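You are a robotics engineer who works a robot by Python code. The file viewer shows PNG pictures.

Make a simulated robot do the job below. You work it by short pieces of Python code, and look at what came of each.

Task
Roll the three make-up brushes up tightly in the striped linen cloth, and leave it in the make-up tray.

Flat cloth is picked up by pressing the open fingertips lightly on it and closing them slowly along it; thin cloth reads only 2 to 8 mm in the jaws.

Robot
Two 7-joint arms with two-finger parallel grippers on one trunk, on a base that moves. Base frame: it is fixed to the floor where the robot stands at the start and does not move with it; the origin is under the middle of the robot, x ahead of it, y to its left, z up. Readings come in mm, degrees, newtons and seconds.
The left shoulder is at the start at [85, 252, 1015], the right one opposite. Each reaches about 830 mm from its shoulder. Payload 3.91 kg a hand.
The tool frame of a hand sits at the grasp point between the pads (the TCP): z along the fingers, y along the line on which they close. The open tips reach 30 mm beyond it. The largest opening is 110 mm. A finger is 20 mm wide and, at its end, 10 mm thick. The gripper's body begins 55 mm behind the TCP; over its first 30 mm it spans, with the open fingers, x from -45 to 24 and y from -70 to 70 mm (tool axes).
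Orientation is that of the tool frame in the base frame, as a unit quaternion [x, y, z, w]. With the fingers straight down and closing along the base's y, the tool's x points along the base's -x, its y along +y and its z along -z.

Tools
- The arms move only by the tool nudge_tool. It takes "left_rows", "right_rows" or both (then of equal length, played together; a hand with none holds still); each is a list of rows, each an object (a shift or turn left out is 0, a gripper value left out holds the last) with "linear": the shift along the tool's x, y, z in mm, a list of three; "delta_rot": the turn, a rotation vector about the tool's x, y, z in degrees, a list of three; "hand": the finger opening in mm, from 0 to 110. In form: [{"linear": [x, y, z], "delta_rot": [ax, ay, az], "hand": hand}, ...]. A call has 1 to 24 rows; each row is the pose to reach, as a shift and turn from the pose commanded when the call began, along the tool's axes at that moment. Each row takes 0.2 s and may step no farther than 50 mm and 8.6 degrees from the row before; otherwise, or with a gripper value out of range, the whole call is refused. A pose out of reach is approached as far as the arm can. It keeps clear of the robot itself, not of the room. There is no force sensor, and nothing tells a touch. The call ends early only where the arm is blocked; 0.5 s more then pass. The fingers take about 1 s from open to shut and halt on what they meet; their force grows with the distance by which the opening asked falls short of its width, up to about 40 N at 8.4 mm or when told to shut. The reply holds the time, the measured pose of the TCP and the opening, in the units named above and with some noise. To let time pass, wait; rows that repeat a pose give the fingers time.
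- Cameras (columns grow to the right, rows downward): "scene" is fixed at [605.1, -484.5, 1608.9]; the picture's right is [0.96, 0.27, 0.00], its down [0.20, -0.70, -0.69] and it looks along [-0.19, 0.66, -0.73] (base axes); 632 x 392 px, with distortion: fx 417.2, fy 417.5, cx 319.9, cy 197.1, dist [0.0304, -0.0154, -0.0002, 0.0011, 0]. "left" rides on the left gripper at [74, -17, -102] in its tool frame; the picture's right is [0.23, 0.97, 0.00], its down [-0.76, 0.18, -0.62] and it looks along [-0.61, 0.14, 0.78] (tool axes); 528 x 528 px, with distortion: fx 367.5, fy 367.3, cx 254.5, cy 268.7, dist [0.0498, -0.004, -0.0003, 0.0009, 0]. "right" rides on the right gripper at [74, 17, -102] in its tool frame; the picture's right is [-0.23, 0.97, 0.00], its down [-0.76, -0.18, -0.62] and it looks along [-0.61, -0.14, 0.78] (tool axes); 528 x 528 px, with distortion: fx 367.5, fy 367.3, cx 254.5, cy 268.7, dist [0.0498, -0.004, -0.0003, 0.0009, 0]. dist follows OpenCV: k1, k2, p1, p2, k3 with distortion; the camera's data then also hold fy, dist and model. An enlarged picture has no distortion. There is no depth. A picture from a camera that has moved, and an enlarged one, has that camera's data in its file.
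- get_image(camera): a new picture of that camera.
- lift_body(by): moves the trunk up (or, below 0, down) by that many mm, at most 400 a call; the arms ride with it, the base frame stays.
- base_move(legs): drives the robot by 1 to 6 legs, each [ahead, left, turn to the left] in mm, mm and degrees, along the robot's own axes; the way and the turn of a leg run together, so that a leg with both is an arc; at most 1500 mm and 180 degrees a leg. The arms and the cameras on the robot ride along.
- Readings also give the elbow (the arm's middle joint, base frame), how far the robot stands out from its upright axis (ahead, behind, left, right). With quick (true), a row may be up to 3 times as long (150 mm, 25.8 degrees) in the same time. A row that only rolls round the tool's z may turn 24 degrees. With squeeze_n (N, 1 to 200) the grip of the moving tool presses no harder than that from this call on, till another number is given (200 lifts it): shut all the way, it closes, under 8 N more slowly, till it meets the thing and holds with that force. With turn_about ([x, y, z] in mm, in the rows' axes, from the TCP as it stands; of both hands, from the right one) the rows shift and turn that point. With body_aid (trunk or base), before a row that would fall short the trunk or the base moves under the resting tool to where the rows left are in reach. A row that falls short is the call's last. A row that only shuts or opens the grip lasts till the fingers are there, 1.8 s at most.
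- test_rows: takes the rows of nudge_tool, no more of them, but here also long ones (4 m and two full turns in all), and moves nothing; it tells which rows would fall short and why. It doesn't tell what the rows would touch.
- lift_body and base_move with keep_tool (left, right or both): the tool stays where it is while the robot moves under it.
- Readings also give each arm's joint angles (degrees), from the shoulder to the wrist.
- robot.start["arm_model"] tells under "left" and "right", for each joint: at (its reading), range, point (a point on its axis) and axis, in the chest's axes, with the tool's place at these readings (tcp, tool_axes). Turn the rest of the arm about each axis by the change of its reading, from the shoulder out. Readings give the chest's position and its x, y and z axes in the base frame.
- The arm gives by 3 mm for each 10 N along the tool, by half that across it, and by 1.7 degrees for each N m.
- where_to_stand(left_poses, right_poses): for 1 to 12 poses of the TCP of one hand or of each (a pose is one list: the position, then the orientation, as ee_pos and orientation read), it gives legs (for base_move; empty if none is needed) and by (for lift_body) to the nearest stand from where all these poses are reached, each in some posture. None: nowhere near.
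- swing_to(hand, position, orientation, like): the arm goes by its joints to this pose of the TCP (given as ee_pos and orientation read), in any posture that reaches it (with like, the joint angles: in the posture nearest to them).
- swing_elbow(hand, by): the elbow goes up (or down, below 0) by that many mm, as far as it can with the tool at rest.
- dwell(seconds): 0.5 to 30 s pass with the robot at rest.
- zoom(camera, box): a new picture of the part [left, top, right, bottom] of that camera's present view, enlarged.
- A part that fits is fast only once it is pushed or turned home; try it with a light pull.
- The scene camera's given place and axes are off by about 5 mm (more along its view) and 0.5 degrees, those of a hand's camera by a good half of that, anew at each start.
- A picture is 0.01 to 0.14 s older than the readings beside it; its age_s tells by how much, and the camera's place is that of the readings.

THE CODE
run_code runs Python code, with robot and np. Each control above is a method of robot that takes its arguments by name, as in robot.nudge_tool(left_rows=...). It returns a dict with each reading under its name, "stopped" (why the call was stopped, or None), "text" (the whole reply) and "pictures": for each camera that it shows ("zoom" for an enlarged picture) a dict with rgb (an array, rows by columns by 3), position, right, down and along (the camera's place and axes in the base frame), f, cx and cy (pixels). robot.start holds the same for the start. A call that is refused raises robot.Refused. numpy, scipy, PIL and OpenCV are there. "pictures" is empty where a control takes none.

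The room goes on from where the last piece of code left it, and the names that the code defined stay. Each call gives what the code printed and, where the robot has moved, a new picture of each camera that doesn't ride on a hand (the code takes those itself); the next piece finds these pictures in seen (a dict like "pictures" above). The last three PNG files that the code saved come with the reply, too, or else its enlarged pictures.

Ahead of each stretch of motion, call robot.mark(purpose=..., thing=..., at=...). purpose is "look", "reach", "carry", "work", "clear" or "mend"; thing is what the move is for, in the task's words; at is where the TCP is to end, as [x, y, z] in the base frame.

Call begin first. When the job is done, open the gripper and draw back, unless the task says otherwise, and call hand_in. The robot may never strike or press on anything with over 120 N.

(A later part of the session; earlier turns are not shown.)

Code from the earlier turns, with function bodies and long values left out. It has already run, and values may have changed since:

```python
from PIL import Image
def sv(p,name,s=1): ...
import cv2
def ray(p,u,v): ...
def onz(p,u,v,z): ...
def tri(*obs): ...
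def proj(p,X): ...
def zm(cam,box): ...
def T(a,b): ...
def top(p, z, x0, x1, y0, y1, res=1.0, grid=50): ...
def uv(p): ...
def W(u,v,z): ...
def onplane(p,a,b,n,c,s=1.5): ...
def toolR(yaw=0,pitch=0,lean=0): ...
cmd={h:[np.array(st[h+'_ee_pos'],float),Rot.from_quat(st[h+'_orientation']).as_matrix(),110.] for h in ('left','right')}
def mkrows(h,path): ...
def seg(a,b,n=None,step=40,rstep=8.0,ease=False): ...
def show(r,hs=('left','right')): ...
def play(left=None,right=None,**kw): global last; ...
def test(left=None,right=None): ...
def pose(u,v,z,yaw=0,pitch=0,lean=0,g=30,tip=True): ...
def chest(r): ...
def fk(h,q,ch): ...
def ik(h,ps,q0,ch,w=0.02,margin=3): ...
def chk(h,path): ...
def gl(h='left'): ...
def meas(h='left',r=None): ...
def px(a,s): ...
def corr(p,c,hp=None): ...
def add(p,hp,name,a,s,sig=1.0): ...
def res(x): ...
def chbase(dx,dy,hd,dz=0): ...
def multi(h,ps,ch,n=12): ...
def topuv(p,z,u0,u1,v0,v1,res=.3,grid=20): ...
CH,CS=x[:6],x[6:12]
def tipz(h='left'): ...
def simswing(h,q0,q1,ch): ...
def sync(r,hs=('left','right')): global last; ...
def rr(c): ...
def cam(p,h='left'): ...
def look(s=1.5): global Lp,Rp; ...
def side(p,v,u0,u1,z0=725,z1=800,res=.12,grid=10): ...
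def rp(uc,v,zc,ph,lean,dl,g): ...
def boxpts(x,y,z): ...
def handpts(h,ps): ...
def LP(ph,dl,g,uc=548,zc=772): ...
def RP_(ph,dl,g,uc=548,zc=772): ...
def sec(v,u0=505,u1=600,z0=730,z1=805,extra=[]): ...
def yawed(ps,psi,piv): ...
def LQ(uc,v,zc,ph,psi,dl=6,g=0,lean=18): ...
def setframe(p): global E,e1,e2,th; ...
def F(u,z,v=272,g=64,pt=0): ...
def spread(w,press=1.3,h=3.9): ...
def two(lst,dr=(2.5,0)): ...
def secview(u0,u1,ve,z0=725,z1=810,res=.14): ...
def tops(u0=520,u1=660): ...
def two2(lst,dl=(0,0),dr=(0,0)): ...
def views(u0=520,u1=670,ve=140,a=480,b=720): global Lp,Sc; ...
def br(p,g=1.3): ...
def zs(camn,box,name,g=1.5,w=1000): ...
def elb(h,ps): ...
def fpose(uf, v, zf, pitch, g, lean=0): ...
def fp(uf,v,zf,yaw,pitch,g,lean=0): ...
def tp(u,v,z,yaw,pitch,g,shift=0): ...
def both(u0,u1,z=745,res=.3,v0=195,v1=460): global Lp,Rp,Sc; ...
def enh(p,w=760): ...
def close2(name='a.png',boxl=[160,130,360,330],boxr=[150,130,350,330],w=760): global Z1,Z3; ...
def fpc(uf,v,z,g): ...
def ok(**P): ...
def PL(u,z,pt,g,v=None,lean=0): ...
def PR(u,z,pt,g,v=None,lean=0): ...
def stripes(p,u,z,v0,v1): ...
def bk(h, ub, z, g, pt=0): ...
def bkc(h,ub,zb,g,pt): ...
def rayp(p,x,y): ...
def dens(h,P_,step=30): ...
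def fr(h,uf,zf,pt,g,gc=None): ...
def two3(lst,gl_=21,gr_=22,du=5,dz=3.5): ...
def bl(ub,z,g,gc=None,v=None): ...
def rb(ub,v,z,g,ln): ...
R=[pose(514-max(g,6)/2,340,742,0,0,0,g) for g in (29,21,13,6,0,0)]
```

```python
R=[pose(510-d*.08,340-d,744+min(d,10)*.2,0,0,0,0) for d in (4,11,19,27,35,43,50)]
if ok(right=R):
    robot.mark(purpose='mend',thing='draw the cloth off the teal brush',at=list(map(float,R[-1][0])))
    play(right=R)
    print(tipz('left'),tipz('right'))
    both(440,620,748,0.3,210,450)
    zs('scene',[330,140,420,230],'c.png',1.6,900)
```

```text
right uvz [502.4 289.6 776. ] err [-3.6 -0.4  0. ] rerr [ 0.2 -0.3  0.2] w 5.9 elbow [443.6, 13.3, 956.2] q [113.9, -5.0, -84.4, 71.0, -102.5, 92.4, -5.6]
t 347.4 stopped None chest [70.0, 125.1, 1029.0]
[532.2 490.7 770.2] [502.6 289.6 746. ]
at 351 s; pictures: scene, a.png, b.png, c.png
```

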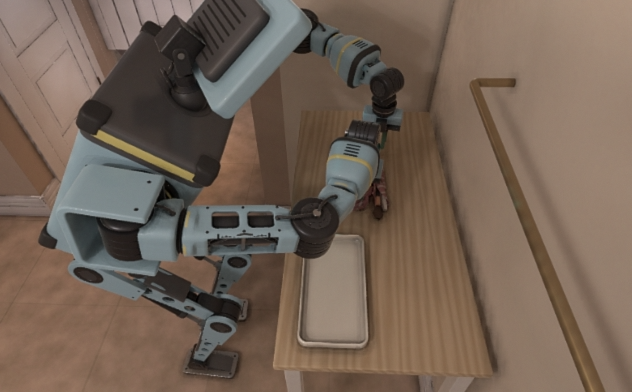

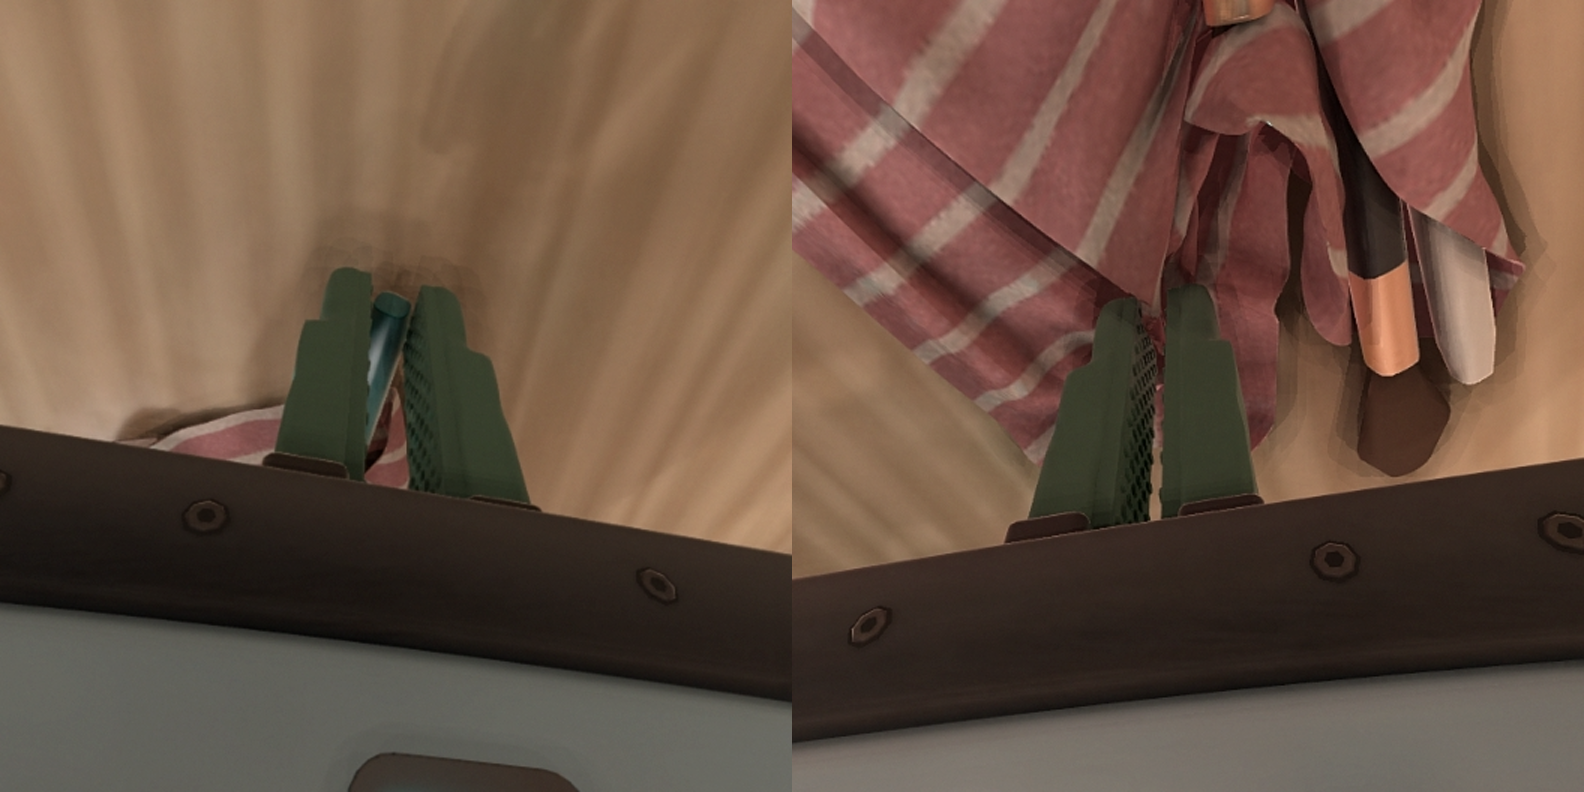

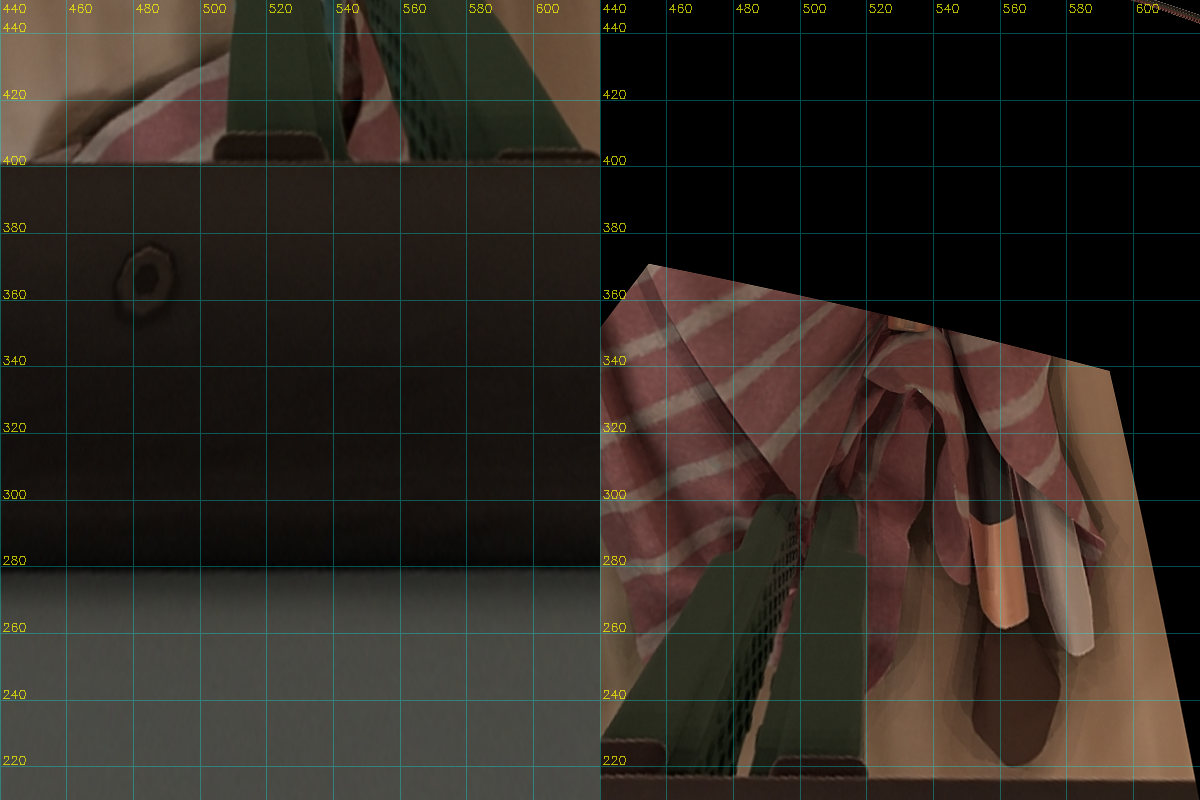

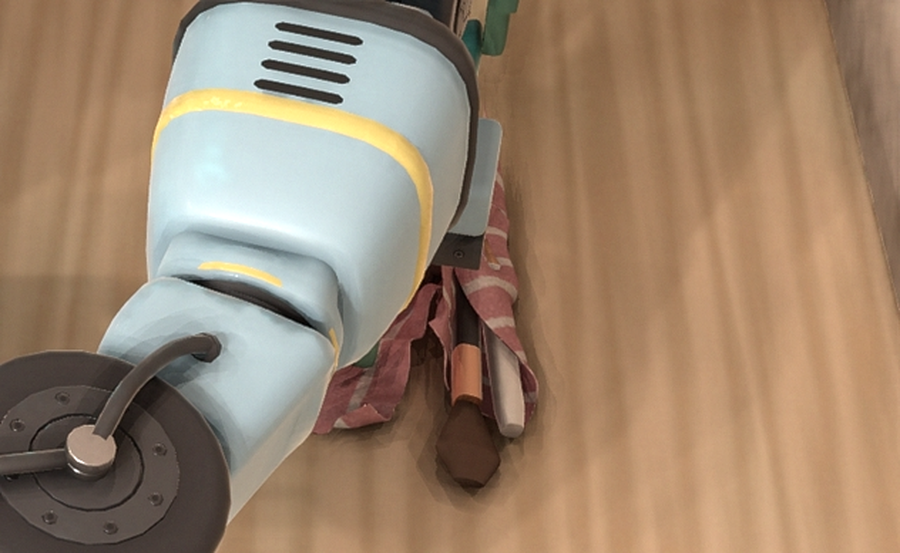

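```python
R=[pose(506-d*.35,290-d,746,0,0,0,0) for d in (6,13,20,27,33)]
if ok(right=R):
    robot.mark(purpose='mend',thing='draw the cloth off the teal brush',at=list(map(float,R[-1][0])))
    play(right=R)
    print(tipz('left'),tipz('right'))
    both(440,620,748,0.3,210,450)
    zs('scene',[330,140,420,230],'c.png',1.6,900)
```

```text
right uvz [490.9 257.5 774.7] err [-3.5  0.5 -1.3] rerr [0.1 0.2 0.3] w 1.8 elbow [455.2, -25.1, 955.4] q [113.1, 1.3, -84.3, 81.1, -102.1, 93.2, -1.9]
t 356.6 stopped None chest [70.0, 125.1, 1029.0]
[532.2 490.3 770.2] [490.8 257.5 744.7]
at 358 s; pictures: scene, a.png, b.png, c.png
```

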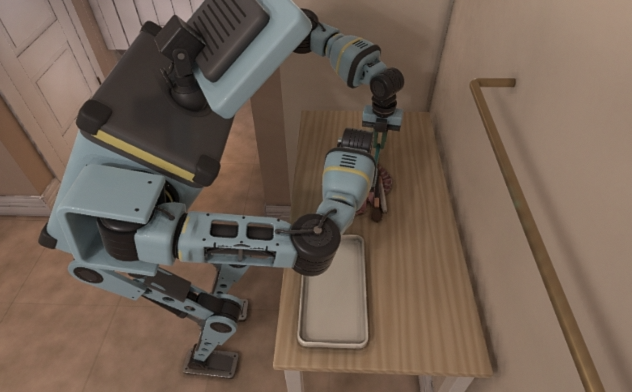

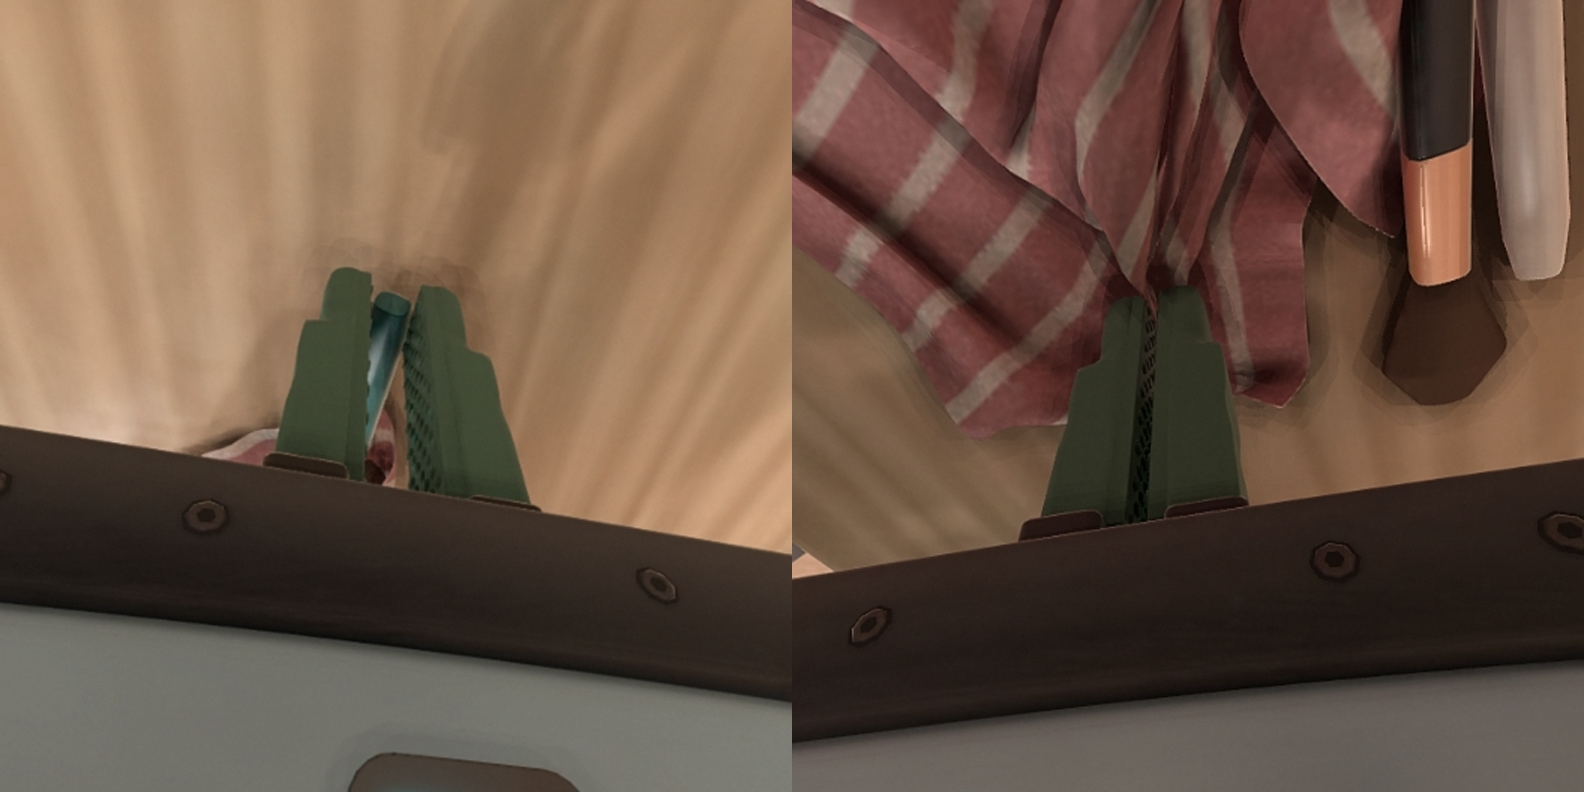

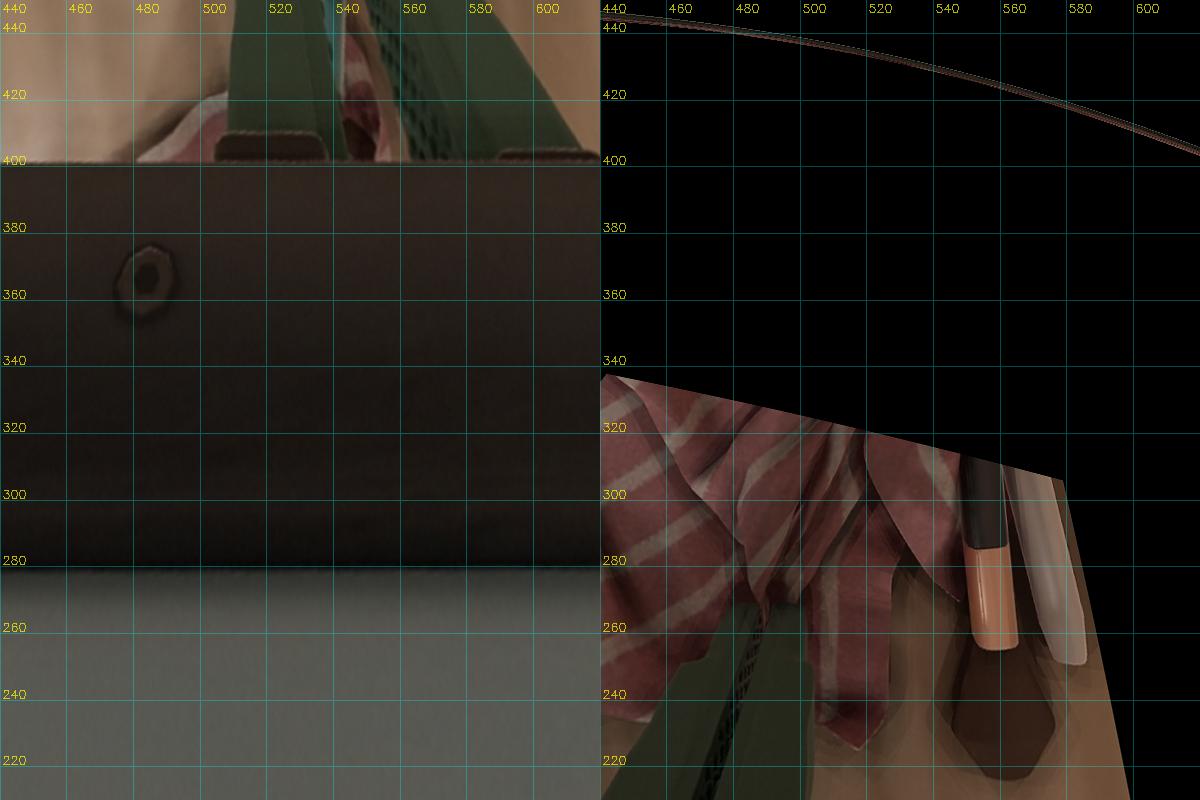

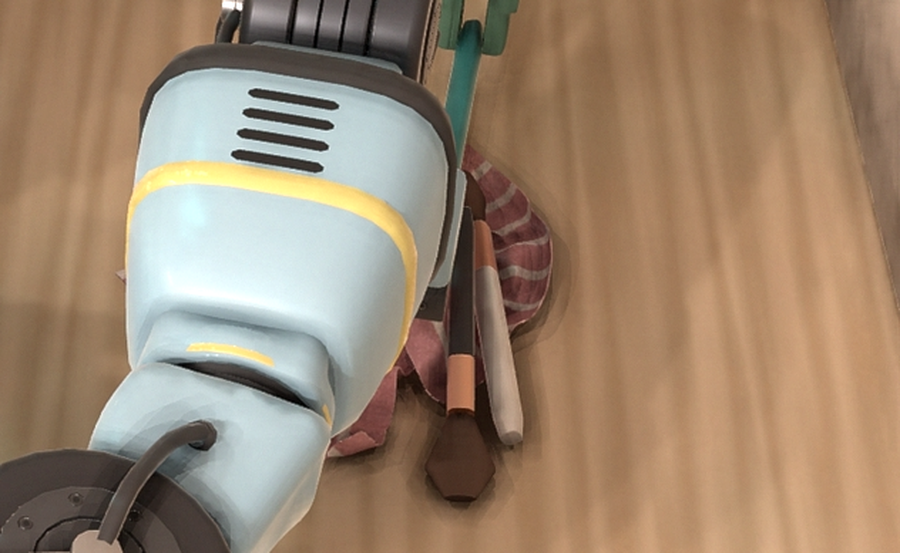

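```python
L=[pose(532.5,490+d,769+d*.5,0,0,ln,0) for d,ln in ((4,4),(10,9),(16,14),(22,18))]
print(elb('left',L[-1]))
if ok(left=L):
    robot.mark(purpose='mend',thing='lift the teal brush clear of the cloth',at=list(map(float,L[-1][0])))
    play(left=L)
    print(tipz('left'),tipz('right'))
    both(440,620,748,0.3,210,450)
    zs('scene',[330,130,420,230],'c.png',1.6,900)
```

```text
(array([ 344.,  601., 1025.]), array([ 128.,   53., -100.,   82.,  110.,  -78.,  -74.]), np.float64(0.01))
left uvz [533.2 524.  807.3] err [ 0.7  2.7 -1.2] rerr [-0.3 -0.1 -0.2] w 11.0 elbow [195.5, 665.2, 1023.5] q [128.4, 52.6, -100.5, 81.1, 111.1, -77.3, -74.5]
t 359.2 stopped None chest [68.9, 124.8, 1028.8]
[533.3 514.5 778.8] [492.4 257.7 744.5]
at 360 s; pictures: scene, a.png, b.png, c.png
```

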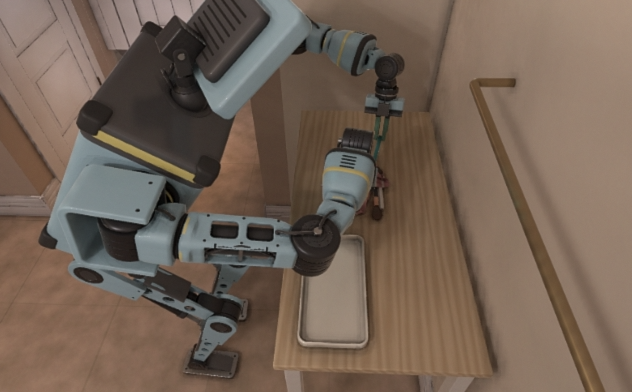

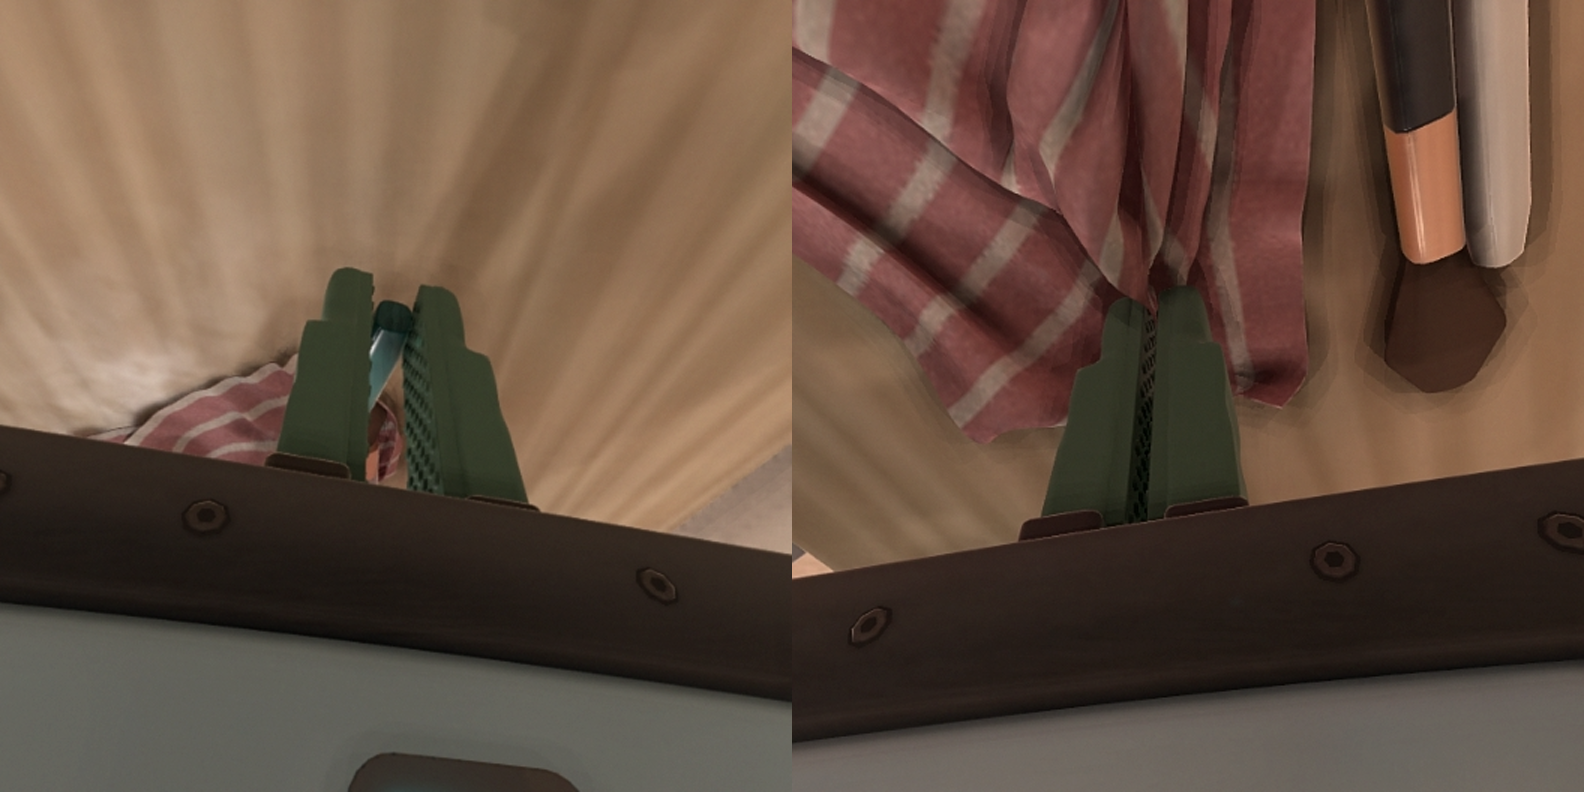

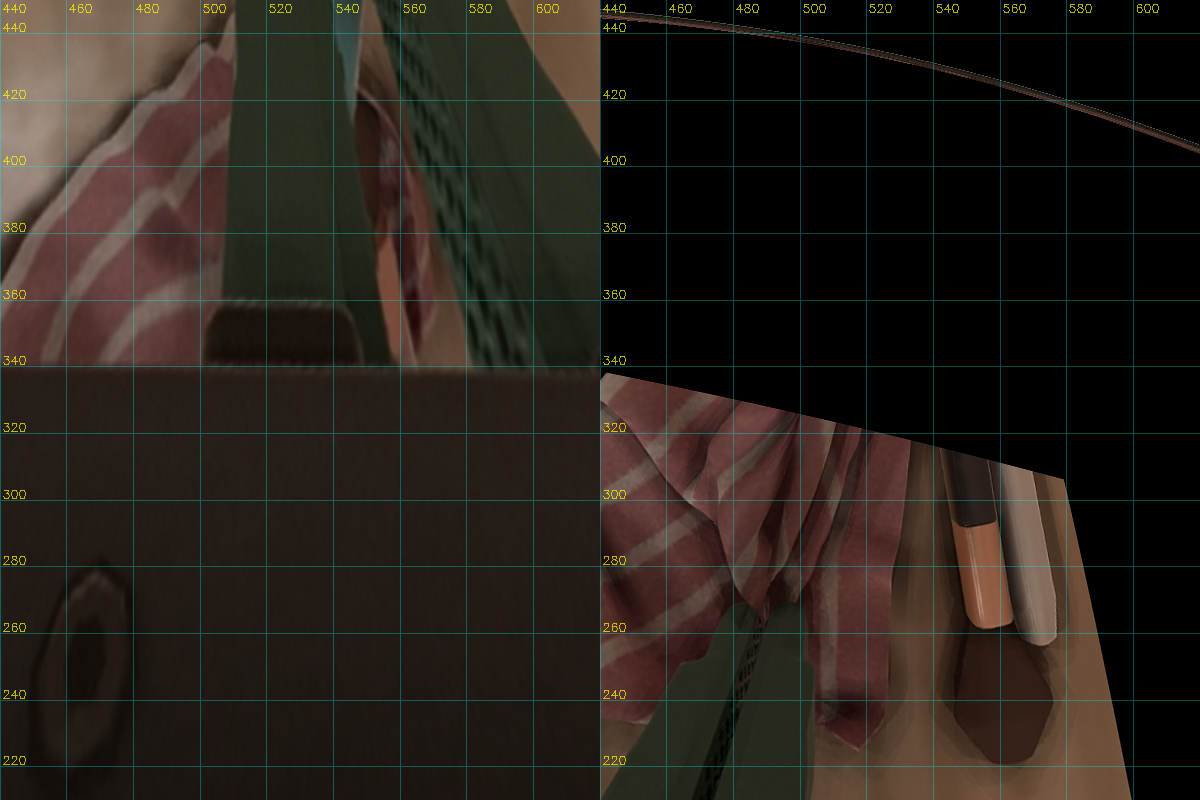

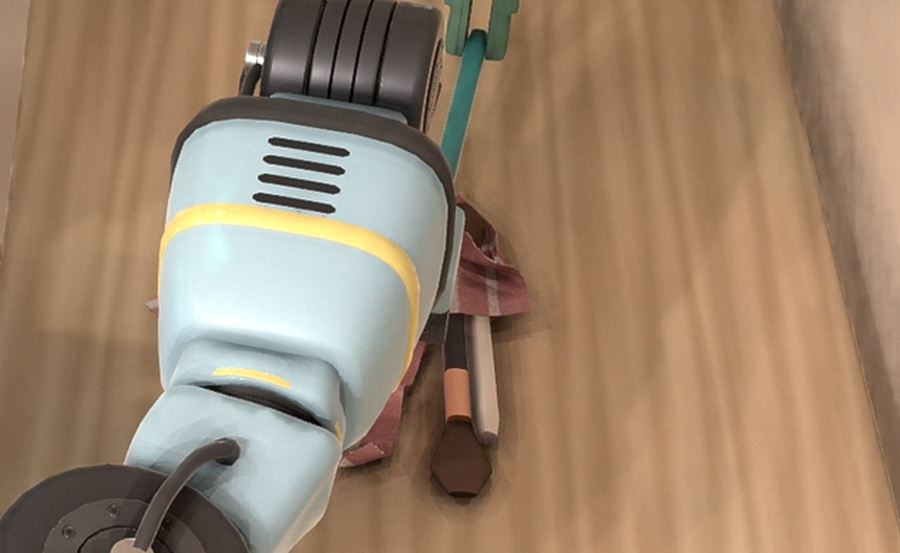

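```python
R=[pose(494.5-d*.1,257-d,746.5,0,0,0,0) for d in (5,12,20,28,36,44,51,56)]
L=[cmd['left']]*len(R)
if ok(left=L,right=R):
    robot.mark(purpose='mend',thing='draw the cloth off the teal brush',at=list(map(float,R[-1][0])))
    play(left=L,right=R,squeeze_n=40)
    print(tipz('left'),tipz('right'))
    both(420,600,748,0.35,160,450)
    zs('scene',[330,130,420,240],'c.png',1.6,900)
```

```text
left uvz [533.4 523.5 807.6] err [ 0.9  2.2 -0.9] rerr [-0.1 -0.2 -0.2] w 10.9 elbow [195.5, 665.2, 1023.5] q [128.4, 52.6, -100.4, 81.2, 111.0, -77.3, -74.5]
right uvz [486.7 201.5 775. ] err [-2.2  0.5 -1.5] rerr [0.2 0.3 0.3] w 1.7 elbow [463.4, -80.6, 946.0] q [111.9, 11.1, -83.3, 93.5, -102.2, 94.6, 0.3]
t 361.5 stopped None chest [69.1, 124.8, 1028.7]
[533.5 514.2 779.1] [486.5 201.6 745. ]
at 362 s; pictures: scene, a.png, b.png, c.png
```

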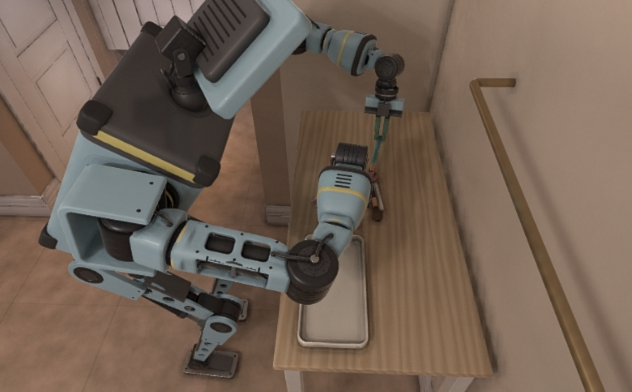

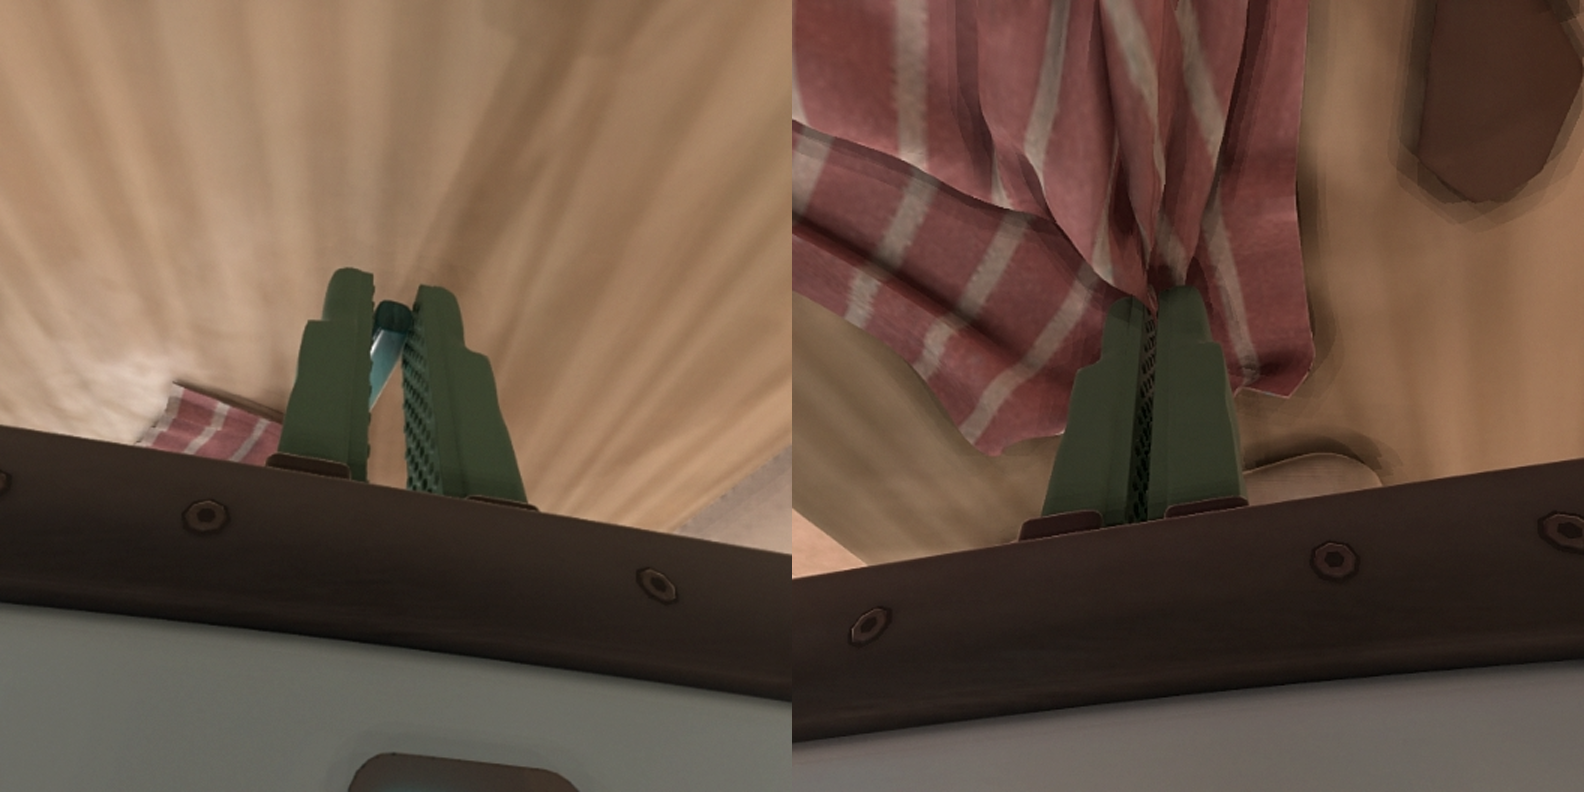

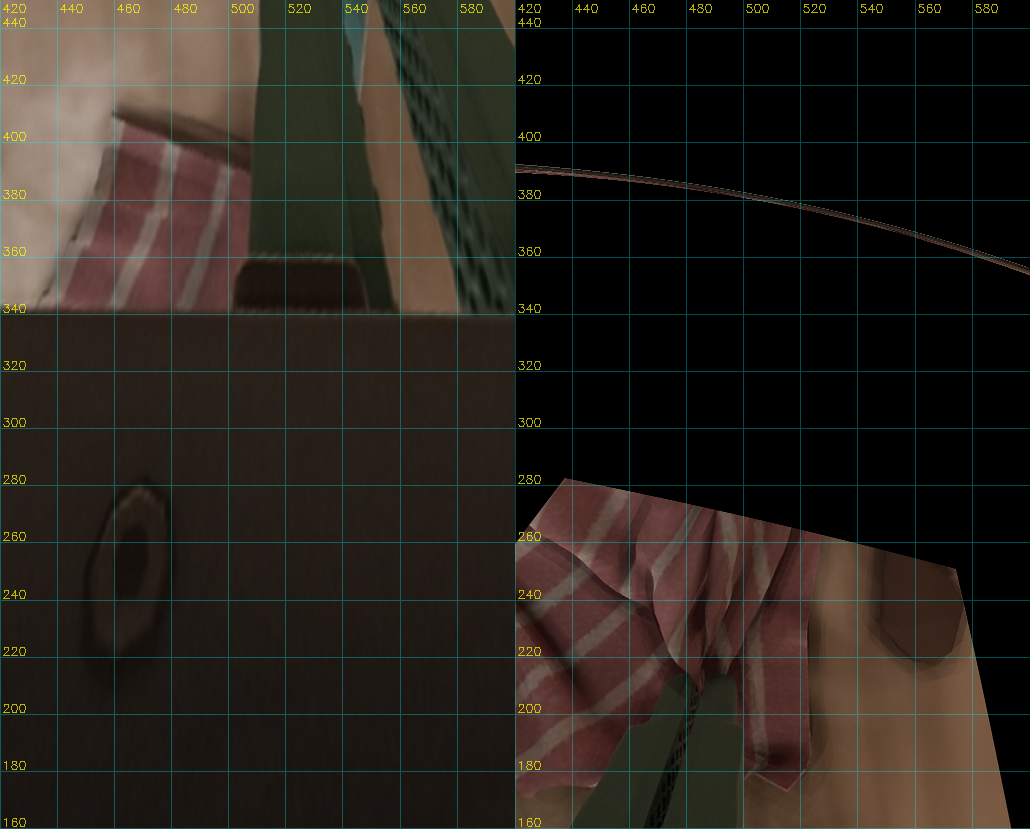

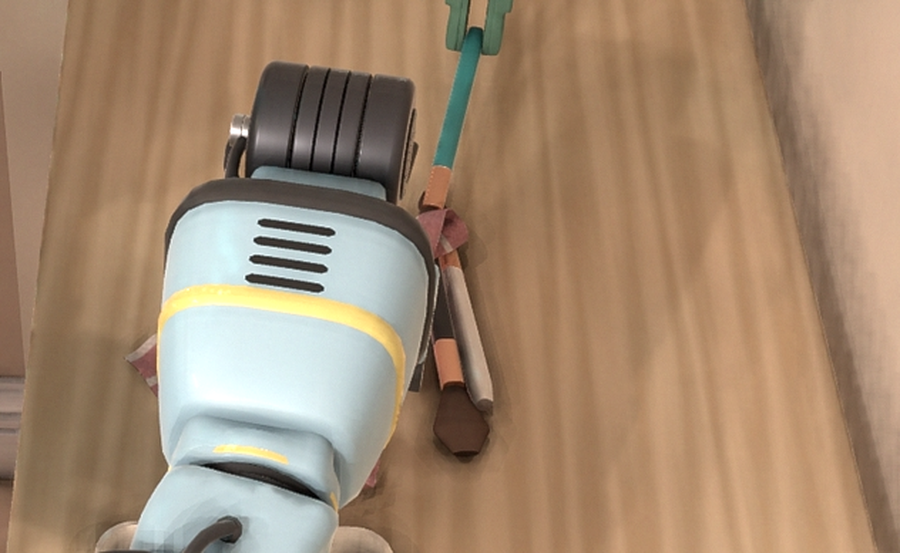

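```python
ts=np.linspace(0,1,8)[1:]
R=[pose(489,201-28*t,746.5+14*t,0,0,0,0) for t in ts]
L=[pose(532.5+4*t,512+16*t,780+6*t,0,0,18-6*t,0) for t in ts]
print(elb('left',L[-1]))
if ok(left=L,right=R):
    robot.mark(purpose='mend',thing='draw the cloth off the teal brush',at=list(map(float,R[-1][0])))
    play(left=L,right=R,squeeze_n=40)
    print(tipz('left'),tipz('right'))
    both(420,600,748,0.35,160,450)
    zs('scene',[330,130,420,240],'c.png',1.6,900)
```

```text
(array([ 348.,  596., 1035.]), array([ 131.,   51., -102.,   81.,  106.,  -79.,  -72.]), np.float64(0.0))
left uvz [537.6 536.2 816.1] err [1.1 2.  0.8] rerr [-0.3  0.2 -0.1] w 10.9 elbow [200.8, 660.3, 1031.5] q [130.4, 51.3, -101.5, 80.5, 106.5, -79.9, -72.7]
right uvz [487.5 171.8 791.3] err [-1.5 -1.2  0.8] rerr [0.1 0.2 0.3] w 1.7 elbow [467.2, -107.8, 951.7] q [112.7, 15.9, -82.0, 98.5, -100.6, 96.1, 0.4]
t 363.5 stopped None chest [69.1, 124.8, 1028.7]
[537.5 529.8 786.8] [487.4 171.9 761.3]
at 364 s; pictures: scene, a.png, b.png, c.png
```

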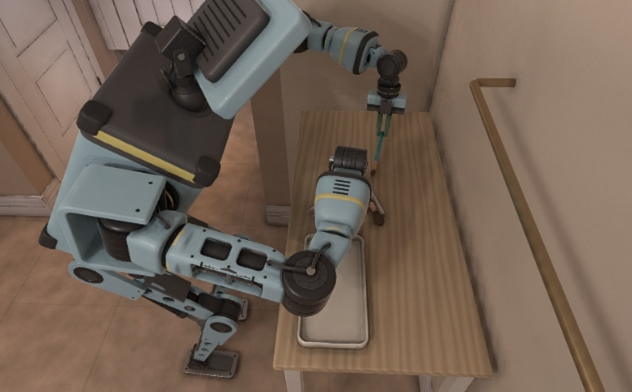

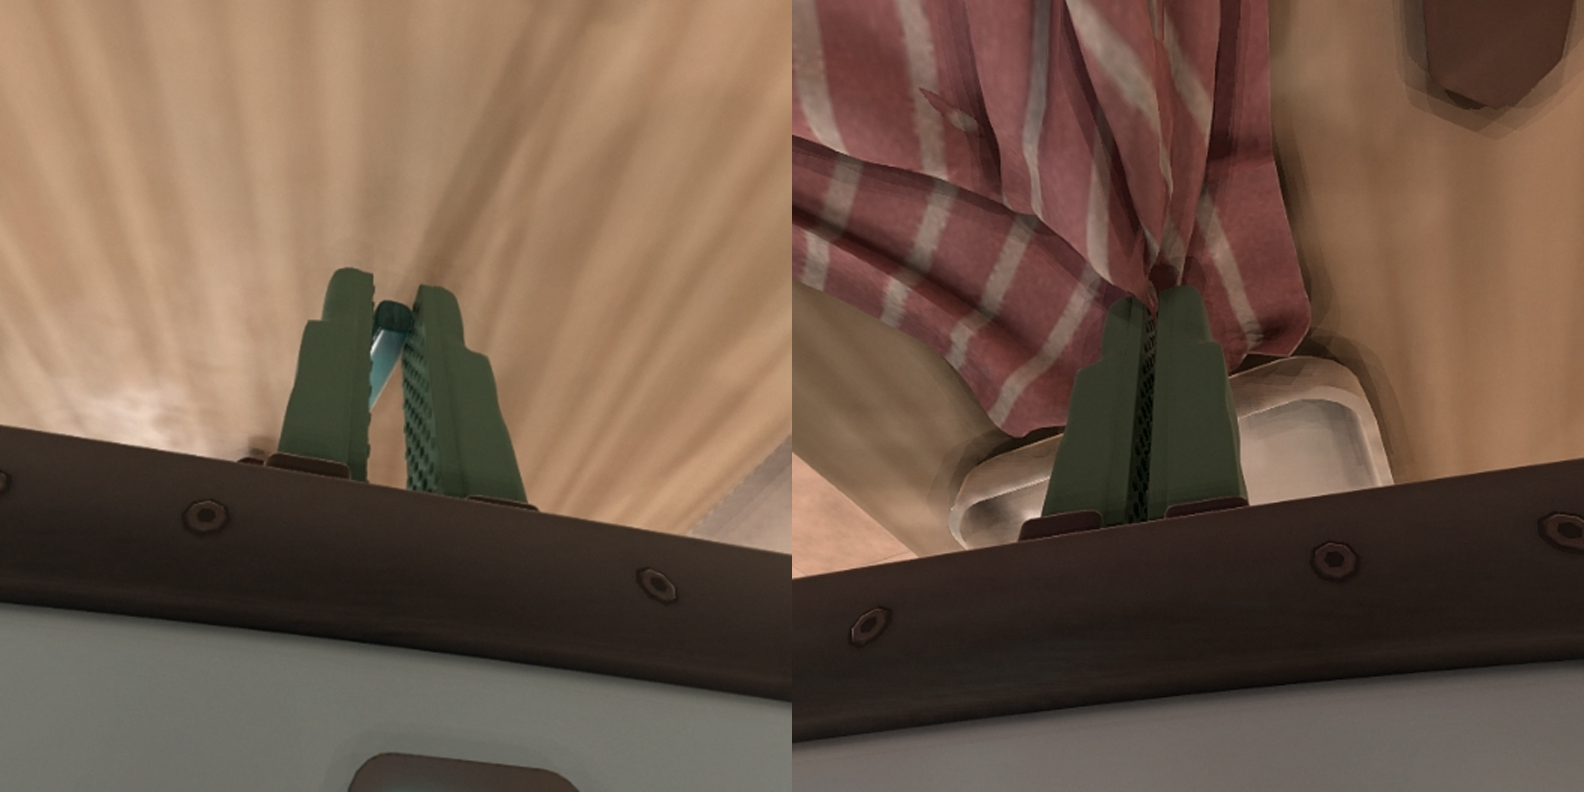

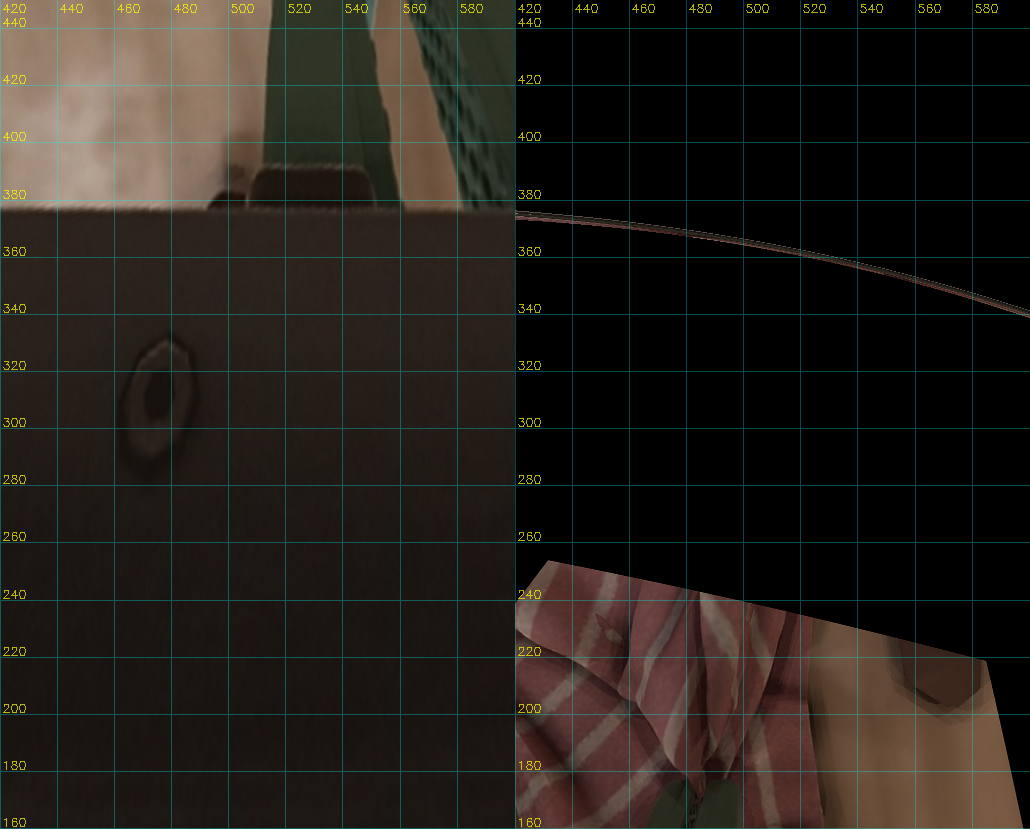

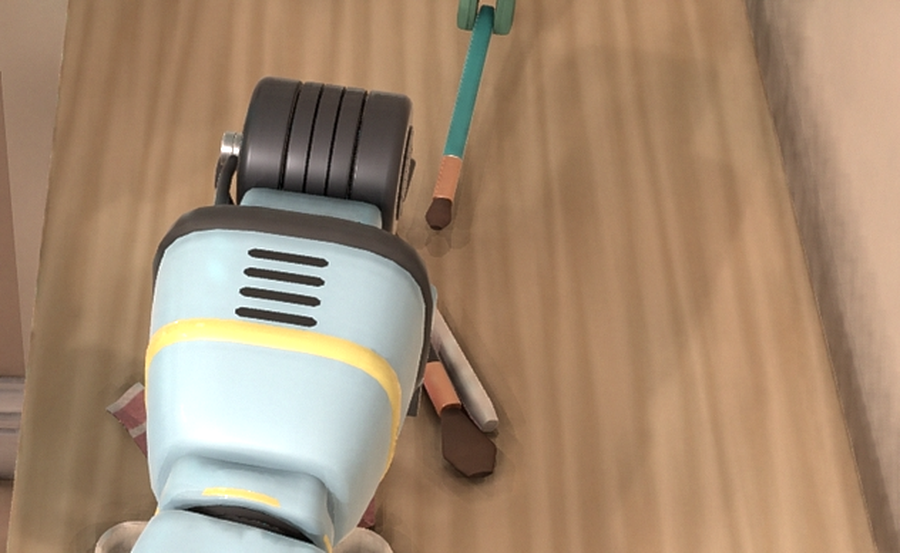

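```python
L=[pose(545,526,796,0,0,16,0),pose(572,517,802,0,-2,19,0),pose(606,503,801,0,-4,19,0),pose(640,488,794,0,-7,18,0),pose(666,476,778,0,-9,15,0),pose(674,472,760,0,-10,11,0),pose(675,471,748,0,-10,8,0),pose(675,471,743,0,-10,7,0),pose(675,471,743,0,-10,7,22),pose(673,472,765,0,-10,6,24),pose(655,474,795,0,-7,4,26),pose(620,474,815,0,-3,2,28),pose(580,472,825,0,0,0,30),pose(545,470,828,0,0,0,30)]
setframe(0); park=pose(405,-235,865,0,0,0,30); setframe(-10)
r0=[pose(489,180,755,0,0,0,0),pose(489,184,749,0,0,0,0),pose(489,184,749,0,0,0,16),pose(489,182,770,0,0,0,20),pose(487,172,800,0,0,0,24),pose(483,148,828,0,0,0,28)]
R=r0+seg(r0[-1],park,len(L)-len(r0))
print(chk('left',L),chk('right',R))
if ok(left=L,right=R):
    robot.mark(purpose='mend',thing='lay the teal brush aside and let go of the cloth',at=list(map(float,L[7][0])))
    play(left=L,right=R)
    print(tipz('left'),tipz('right'))
    Lp=cam(gl('left'),'left'); Image.fromarray(cv2.resize(br(Lp),None,fx=1.6,fy=1.6,interpolation=cv2.INTER_CUBIC)).save('a.png')
    Sc=corr(zs('scene',[290,120,440,255],'c.png',1.5,1100),CS)
    Image.fromarray(br({'rgb':topuv(Sc,742,340,720,120,500,.4,20)},1.5)).save('b.png')
```

```text
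(14, [np.float64(39.84228016422509), np.float64(4.471954294130182)]) (14, [np.float64(39.289008032161796), np.float64(1.2500000000000018)])
left uvz [544.4 474.7 859.2] err [-0.6  4.7  1.2] rerr [-0.1  0.1 -0.1] w 30.4 elbow [236.6, 631.4, 1079.9] q [140.2, 42.6, -107.9, 87.5, 101.8, -83.4, -57.1]
right uvz [ 438.  -161.2  895.1] err [-1.6 -0.1  0.1] rerr [0.  0.  0.1] w 30.5 elbow [312.4, -402.9, 1014.7] q [117.3, 76.8, -67.6, 132.3, -80.9, 102.3, -34.6]
t 367.1 stopped None chest [68.8, 124.8, 1028.9]
[544.4 474.7 829.2] [ 438.  -161.2  865.1]
at 367 s; pictures: scene, a.png, c.png, b.png
```

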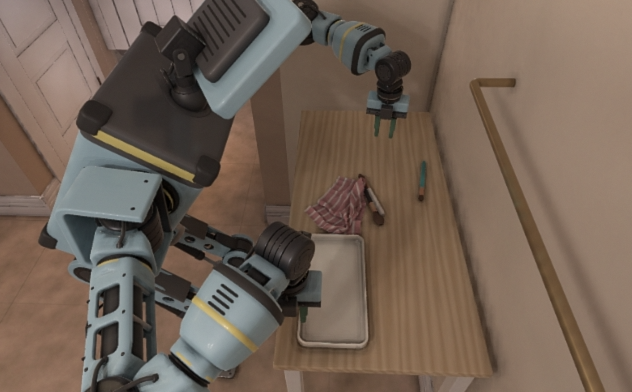

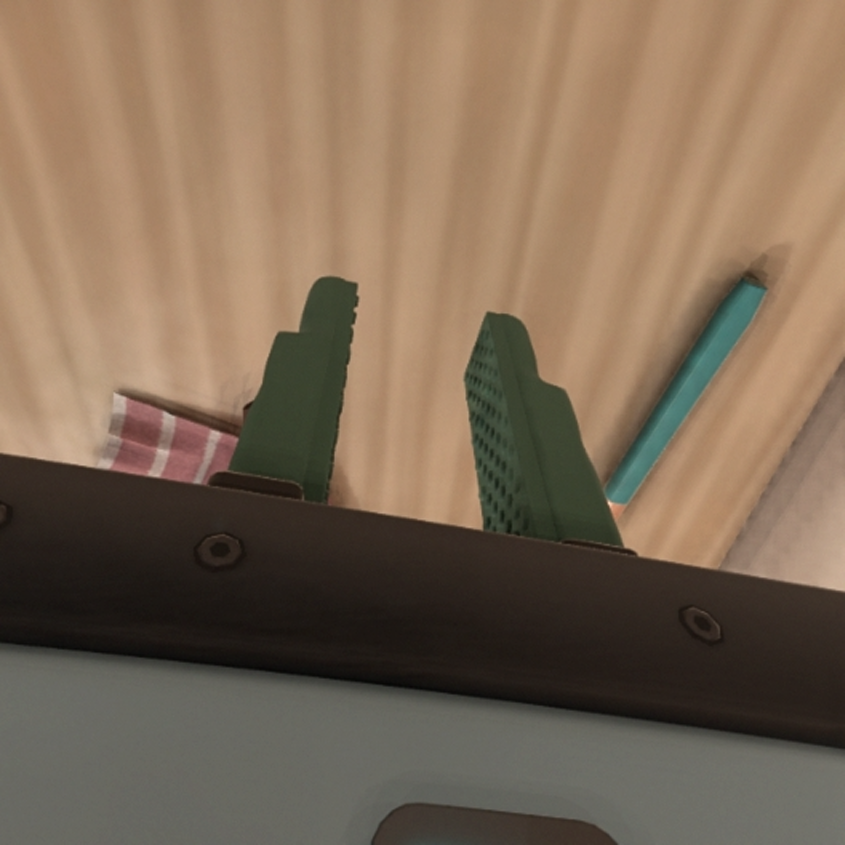

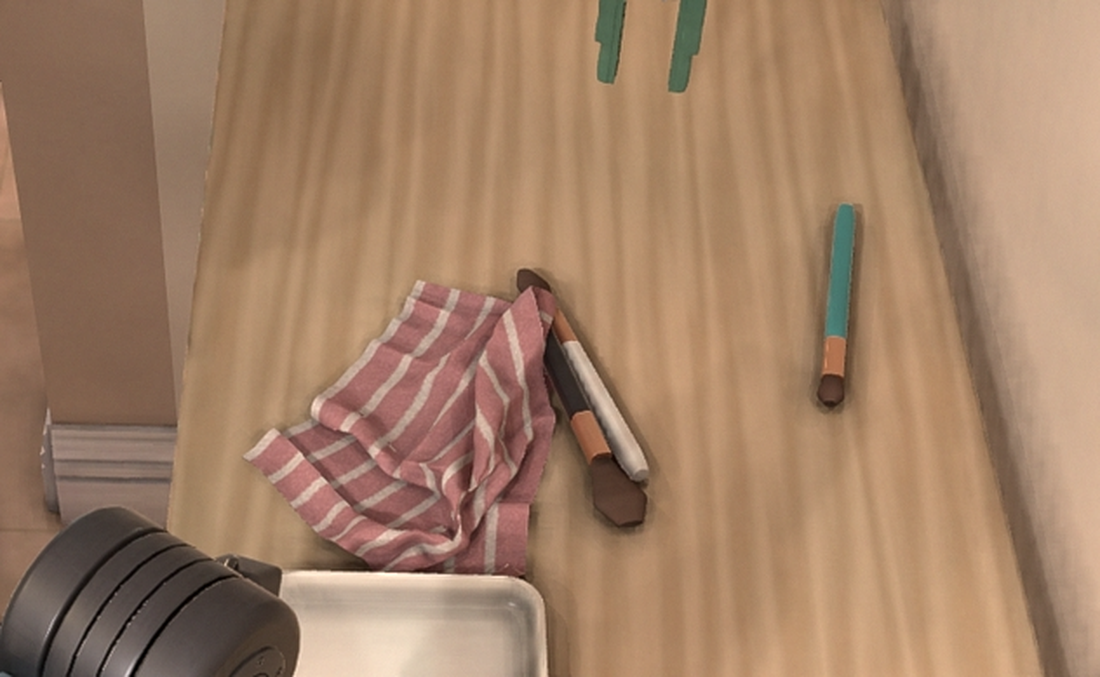

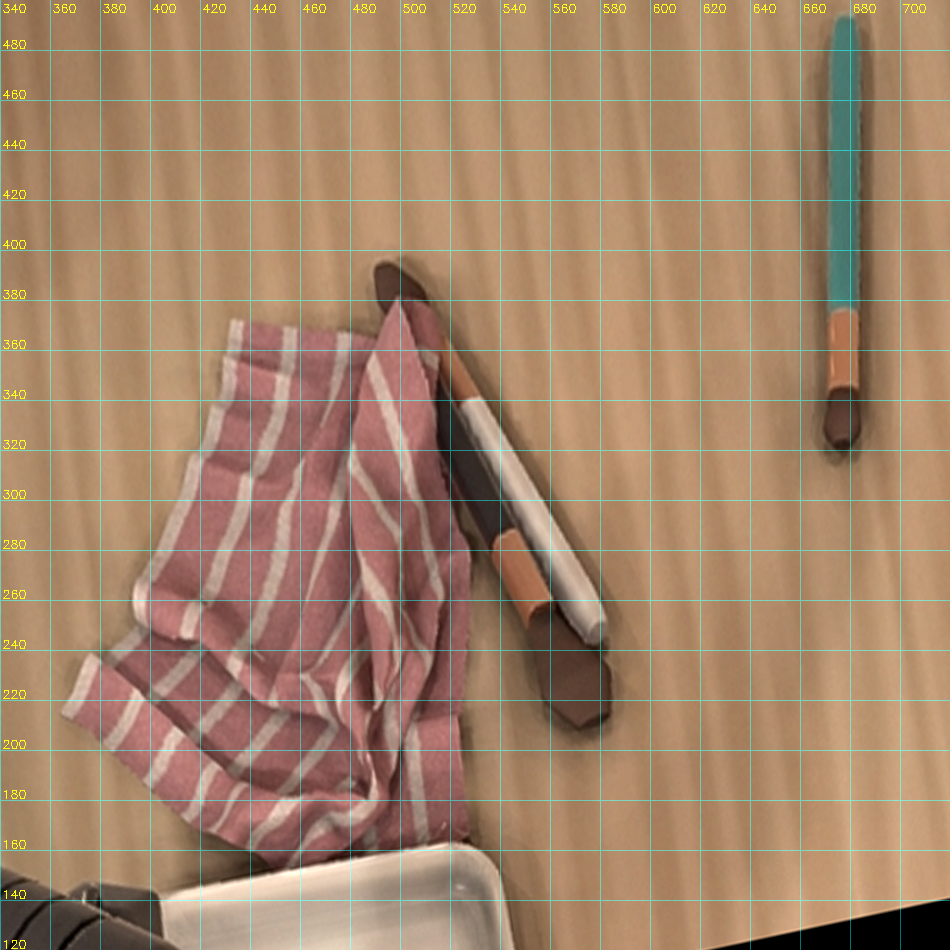

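```python
tgt=pose(571,221,785,24,0,0,42); mid=pose(545,130,835,18,0,0,40)
R=seg(cmd['right'],mid,8)+seg(mid,pose(568,210,800,24,0,0,42),3)+[tgt]
if ok(right=R):
    robot.mark(purpose='mend',thing='black brush, to lay it aside',at=list(map(float,tgt[0])))
    play(right=R,squeeze_n=20)
    print(tipz('right'))
    Rp=cam(gl('right'),'right')
    Image.fromarray(np.hstack([cv2.resize(br(Rp),None,fx=1.5,fy=1.5,interpolation=cv2.INTER_CUBIC),br({'rgb':topuv(Rp,745,500,620,180,338.4,.2,10)})[:792]])).save('a.png')
```

```text
right uvz [569.1 220.9 815.7] err [-1.9 -0.1  0.7] rerr [-0.2 -0.3  0.2] w 42.5 elbow [463.4, -41.4, 982.6] q [118.8, 4.6, -82.3, 71.3, -98.3, 94.9, -38.9]
t 370.0 stopped None chest [69.9, 125.8, 1027.3]
[569.2 220.8 785.7]
at 370 s; pictures: scene, a.png
```

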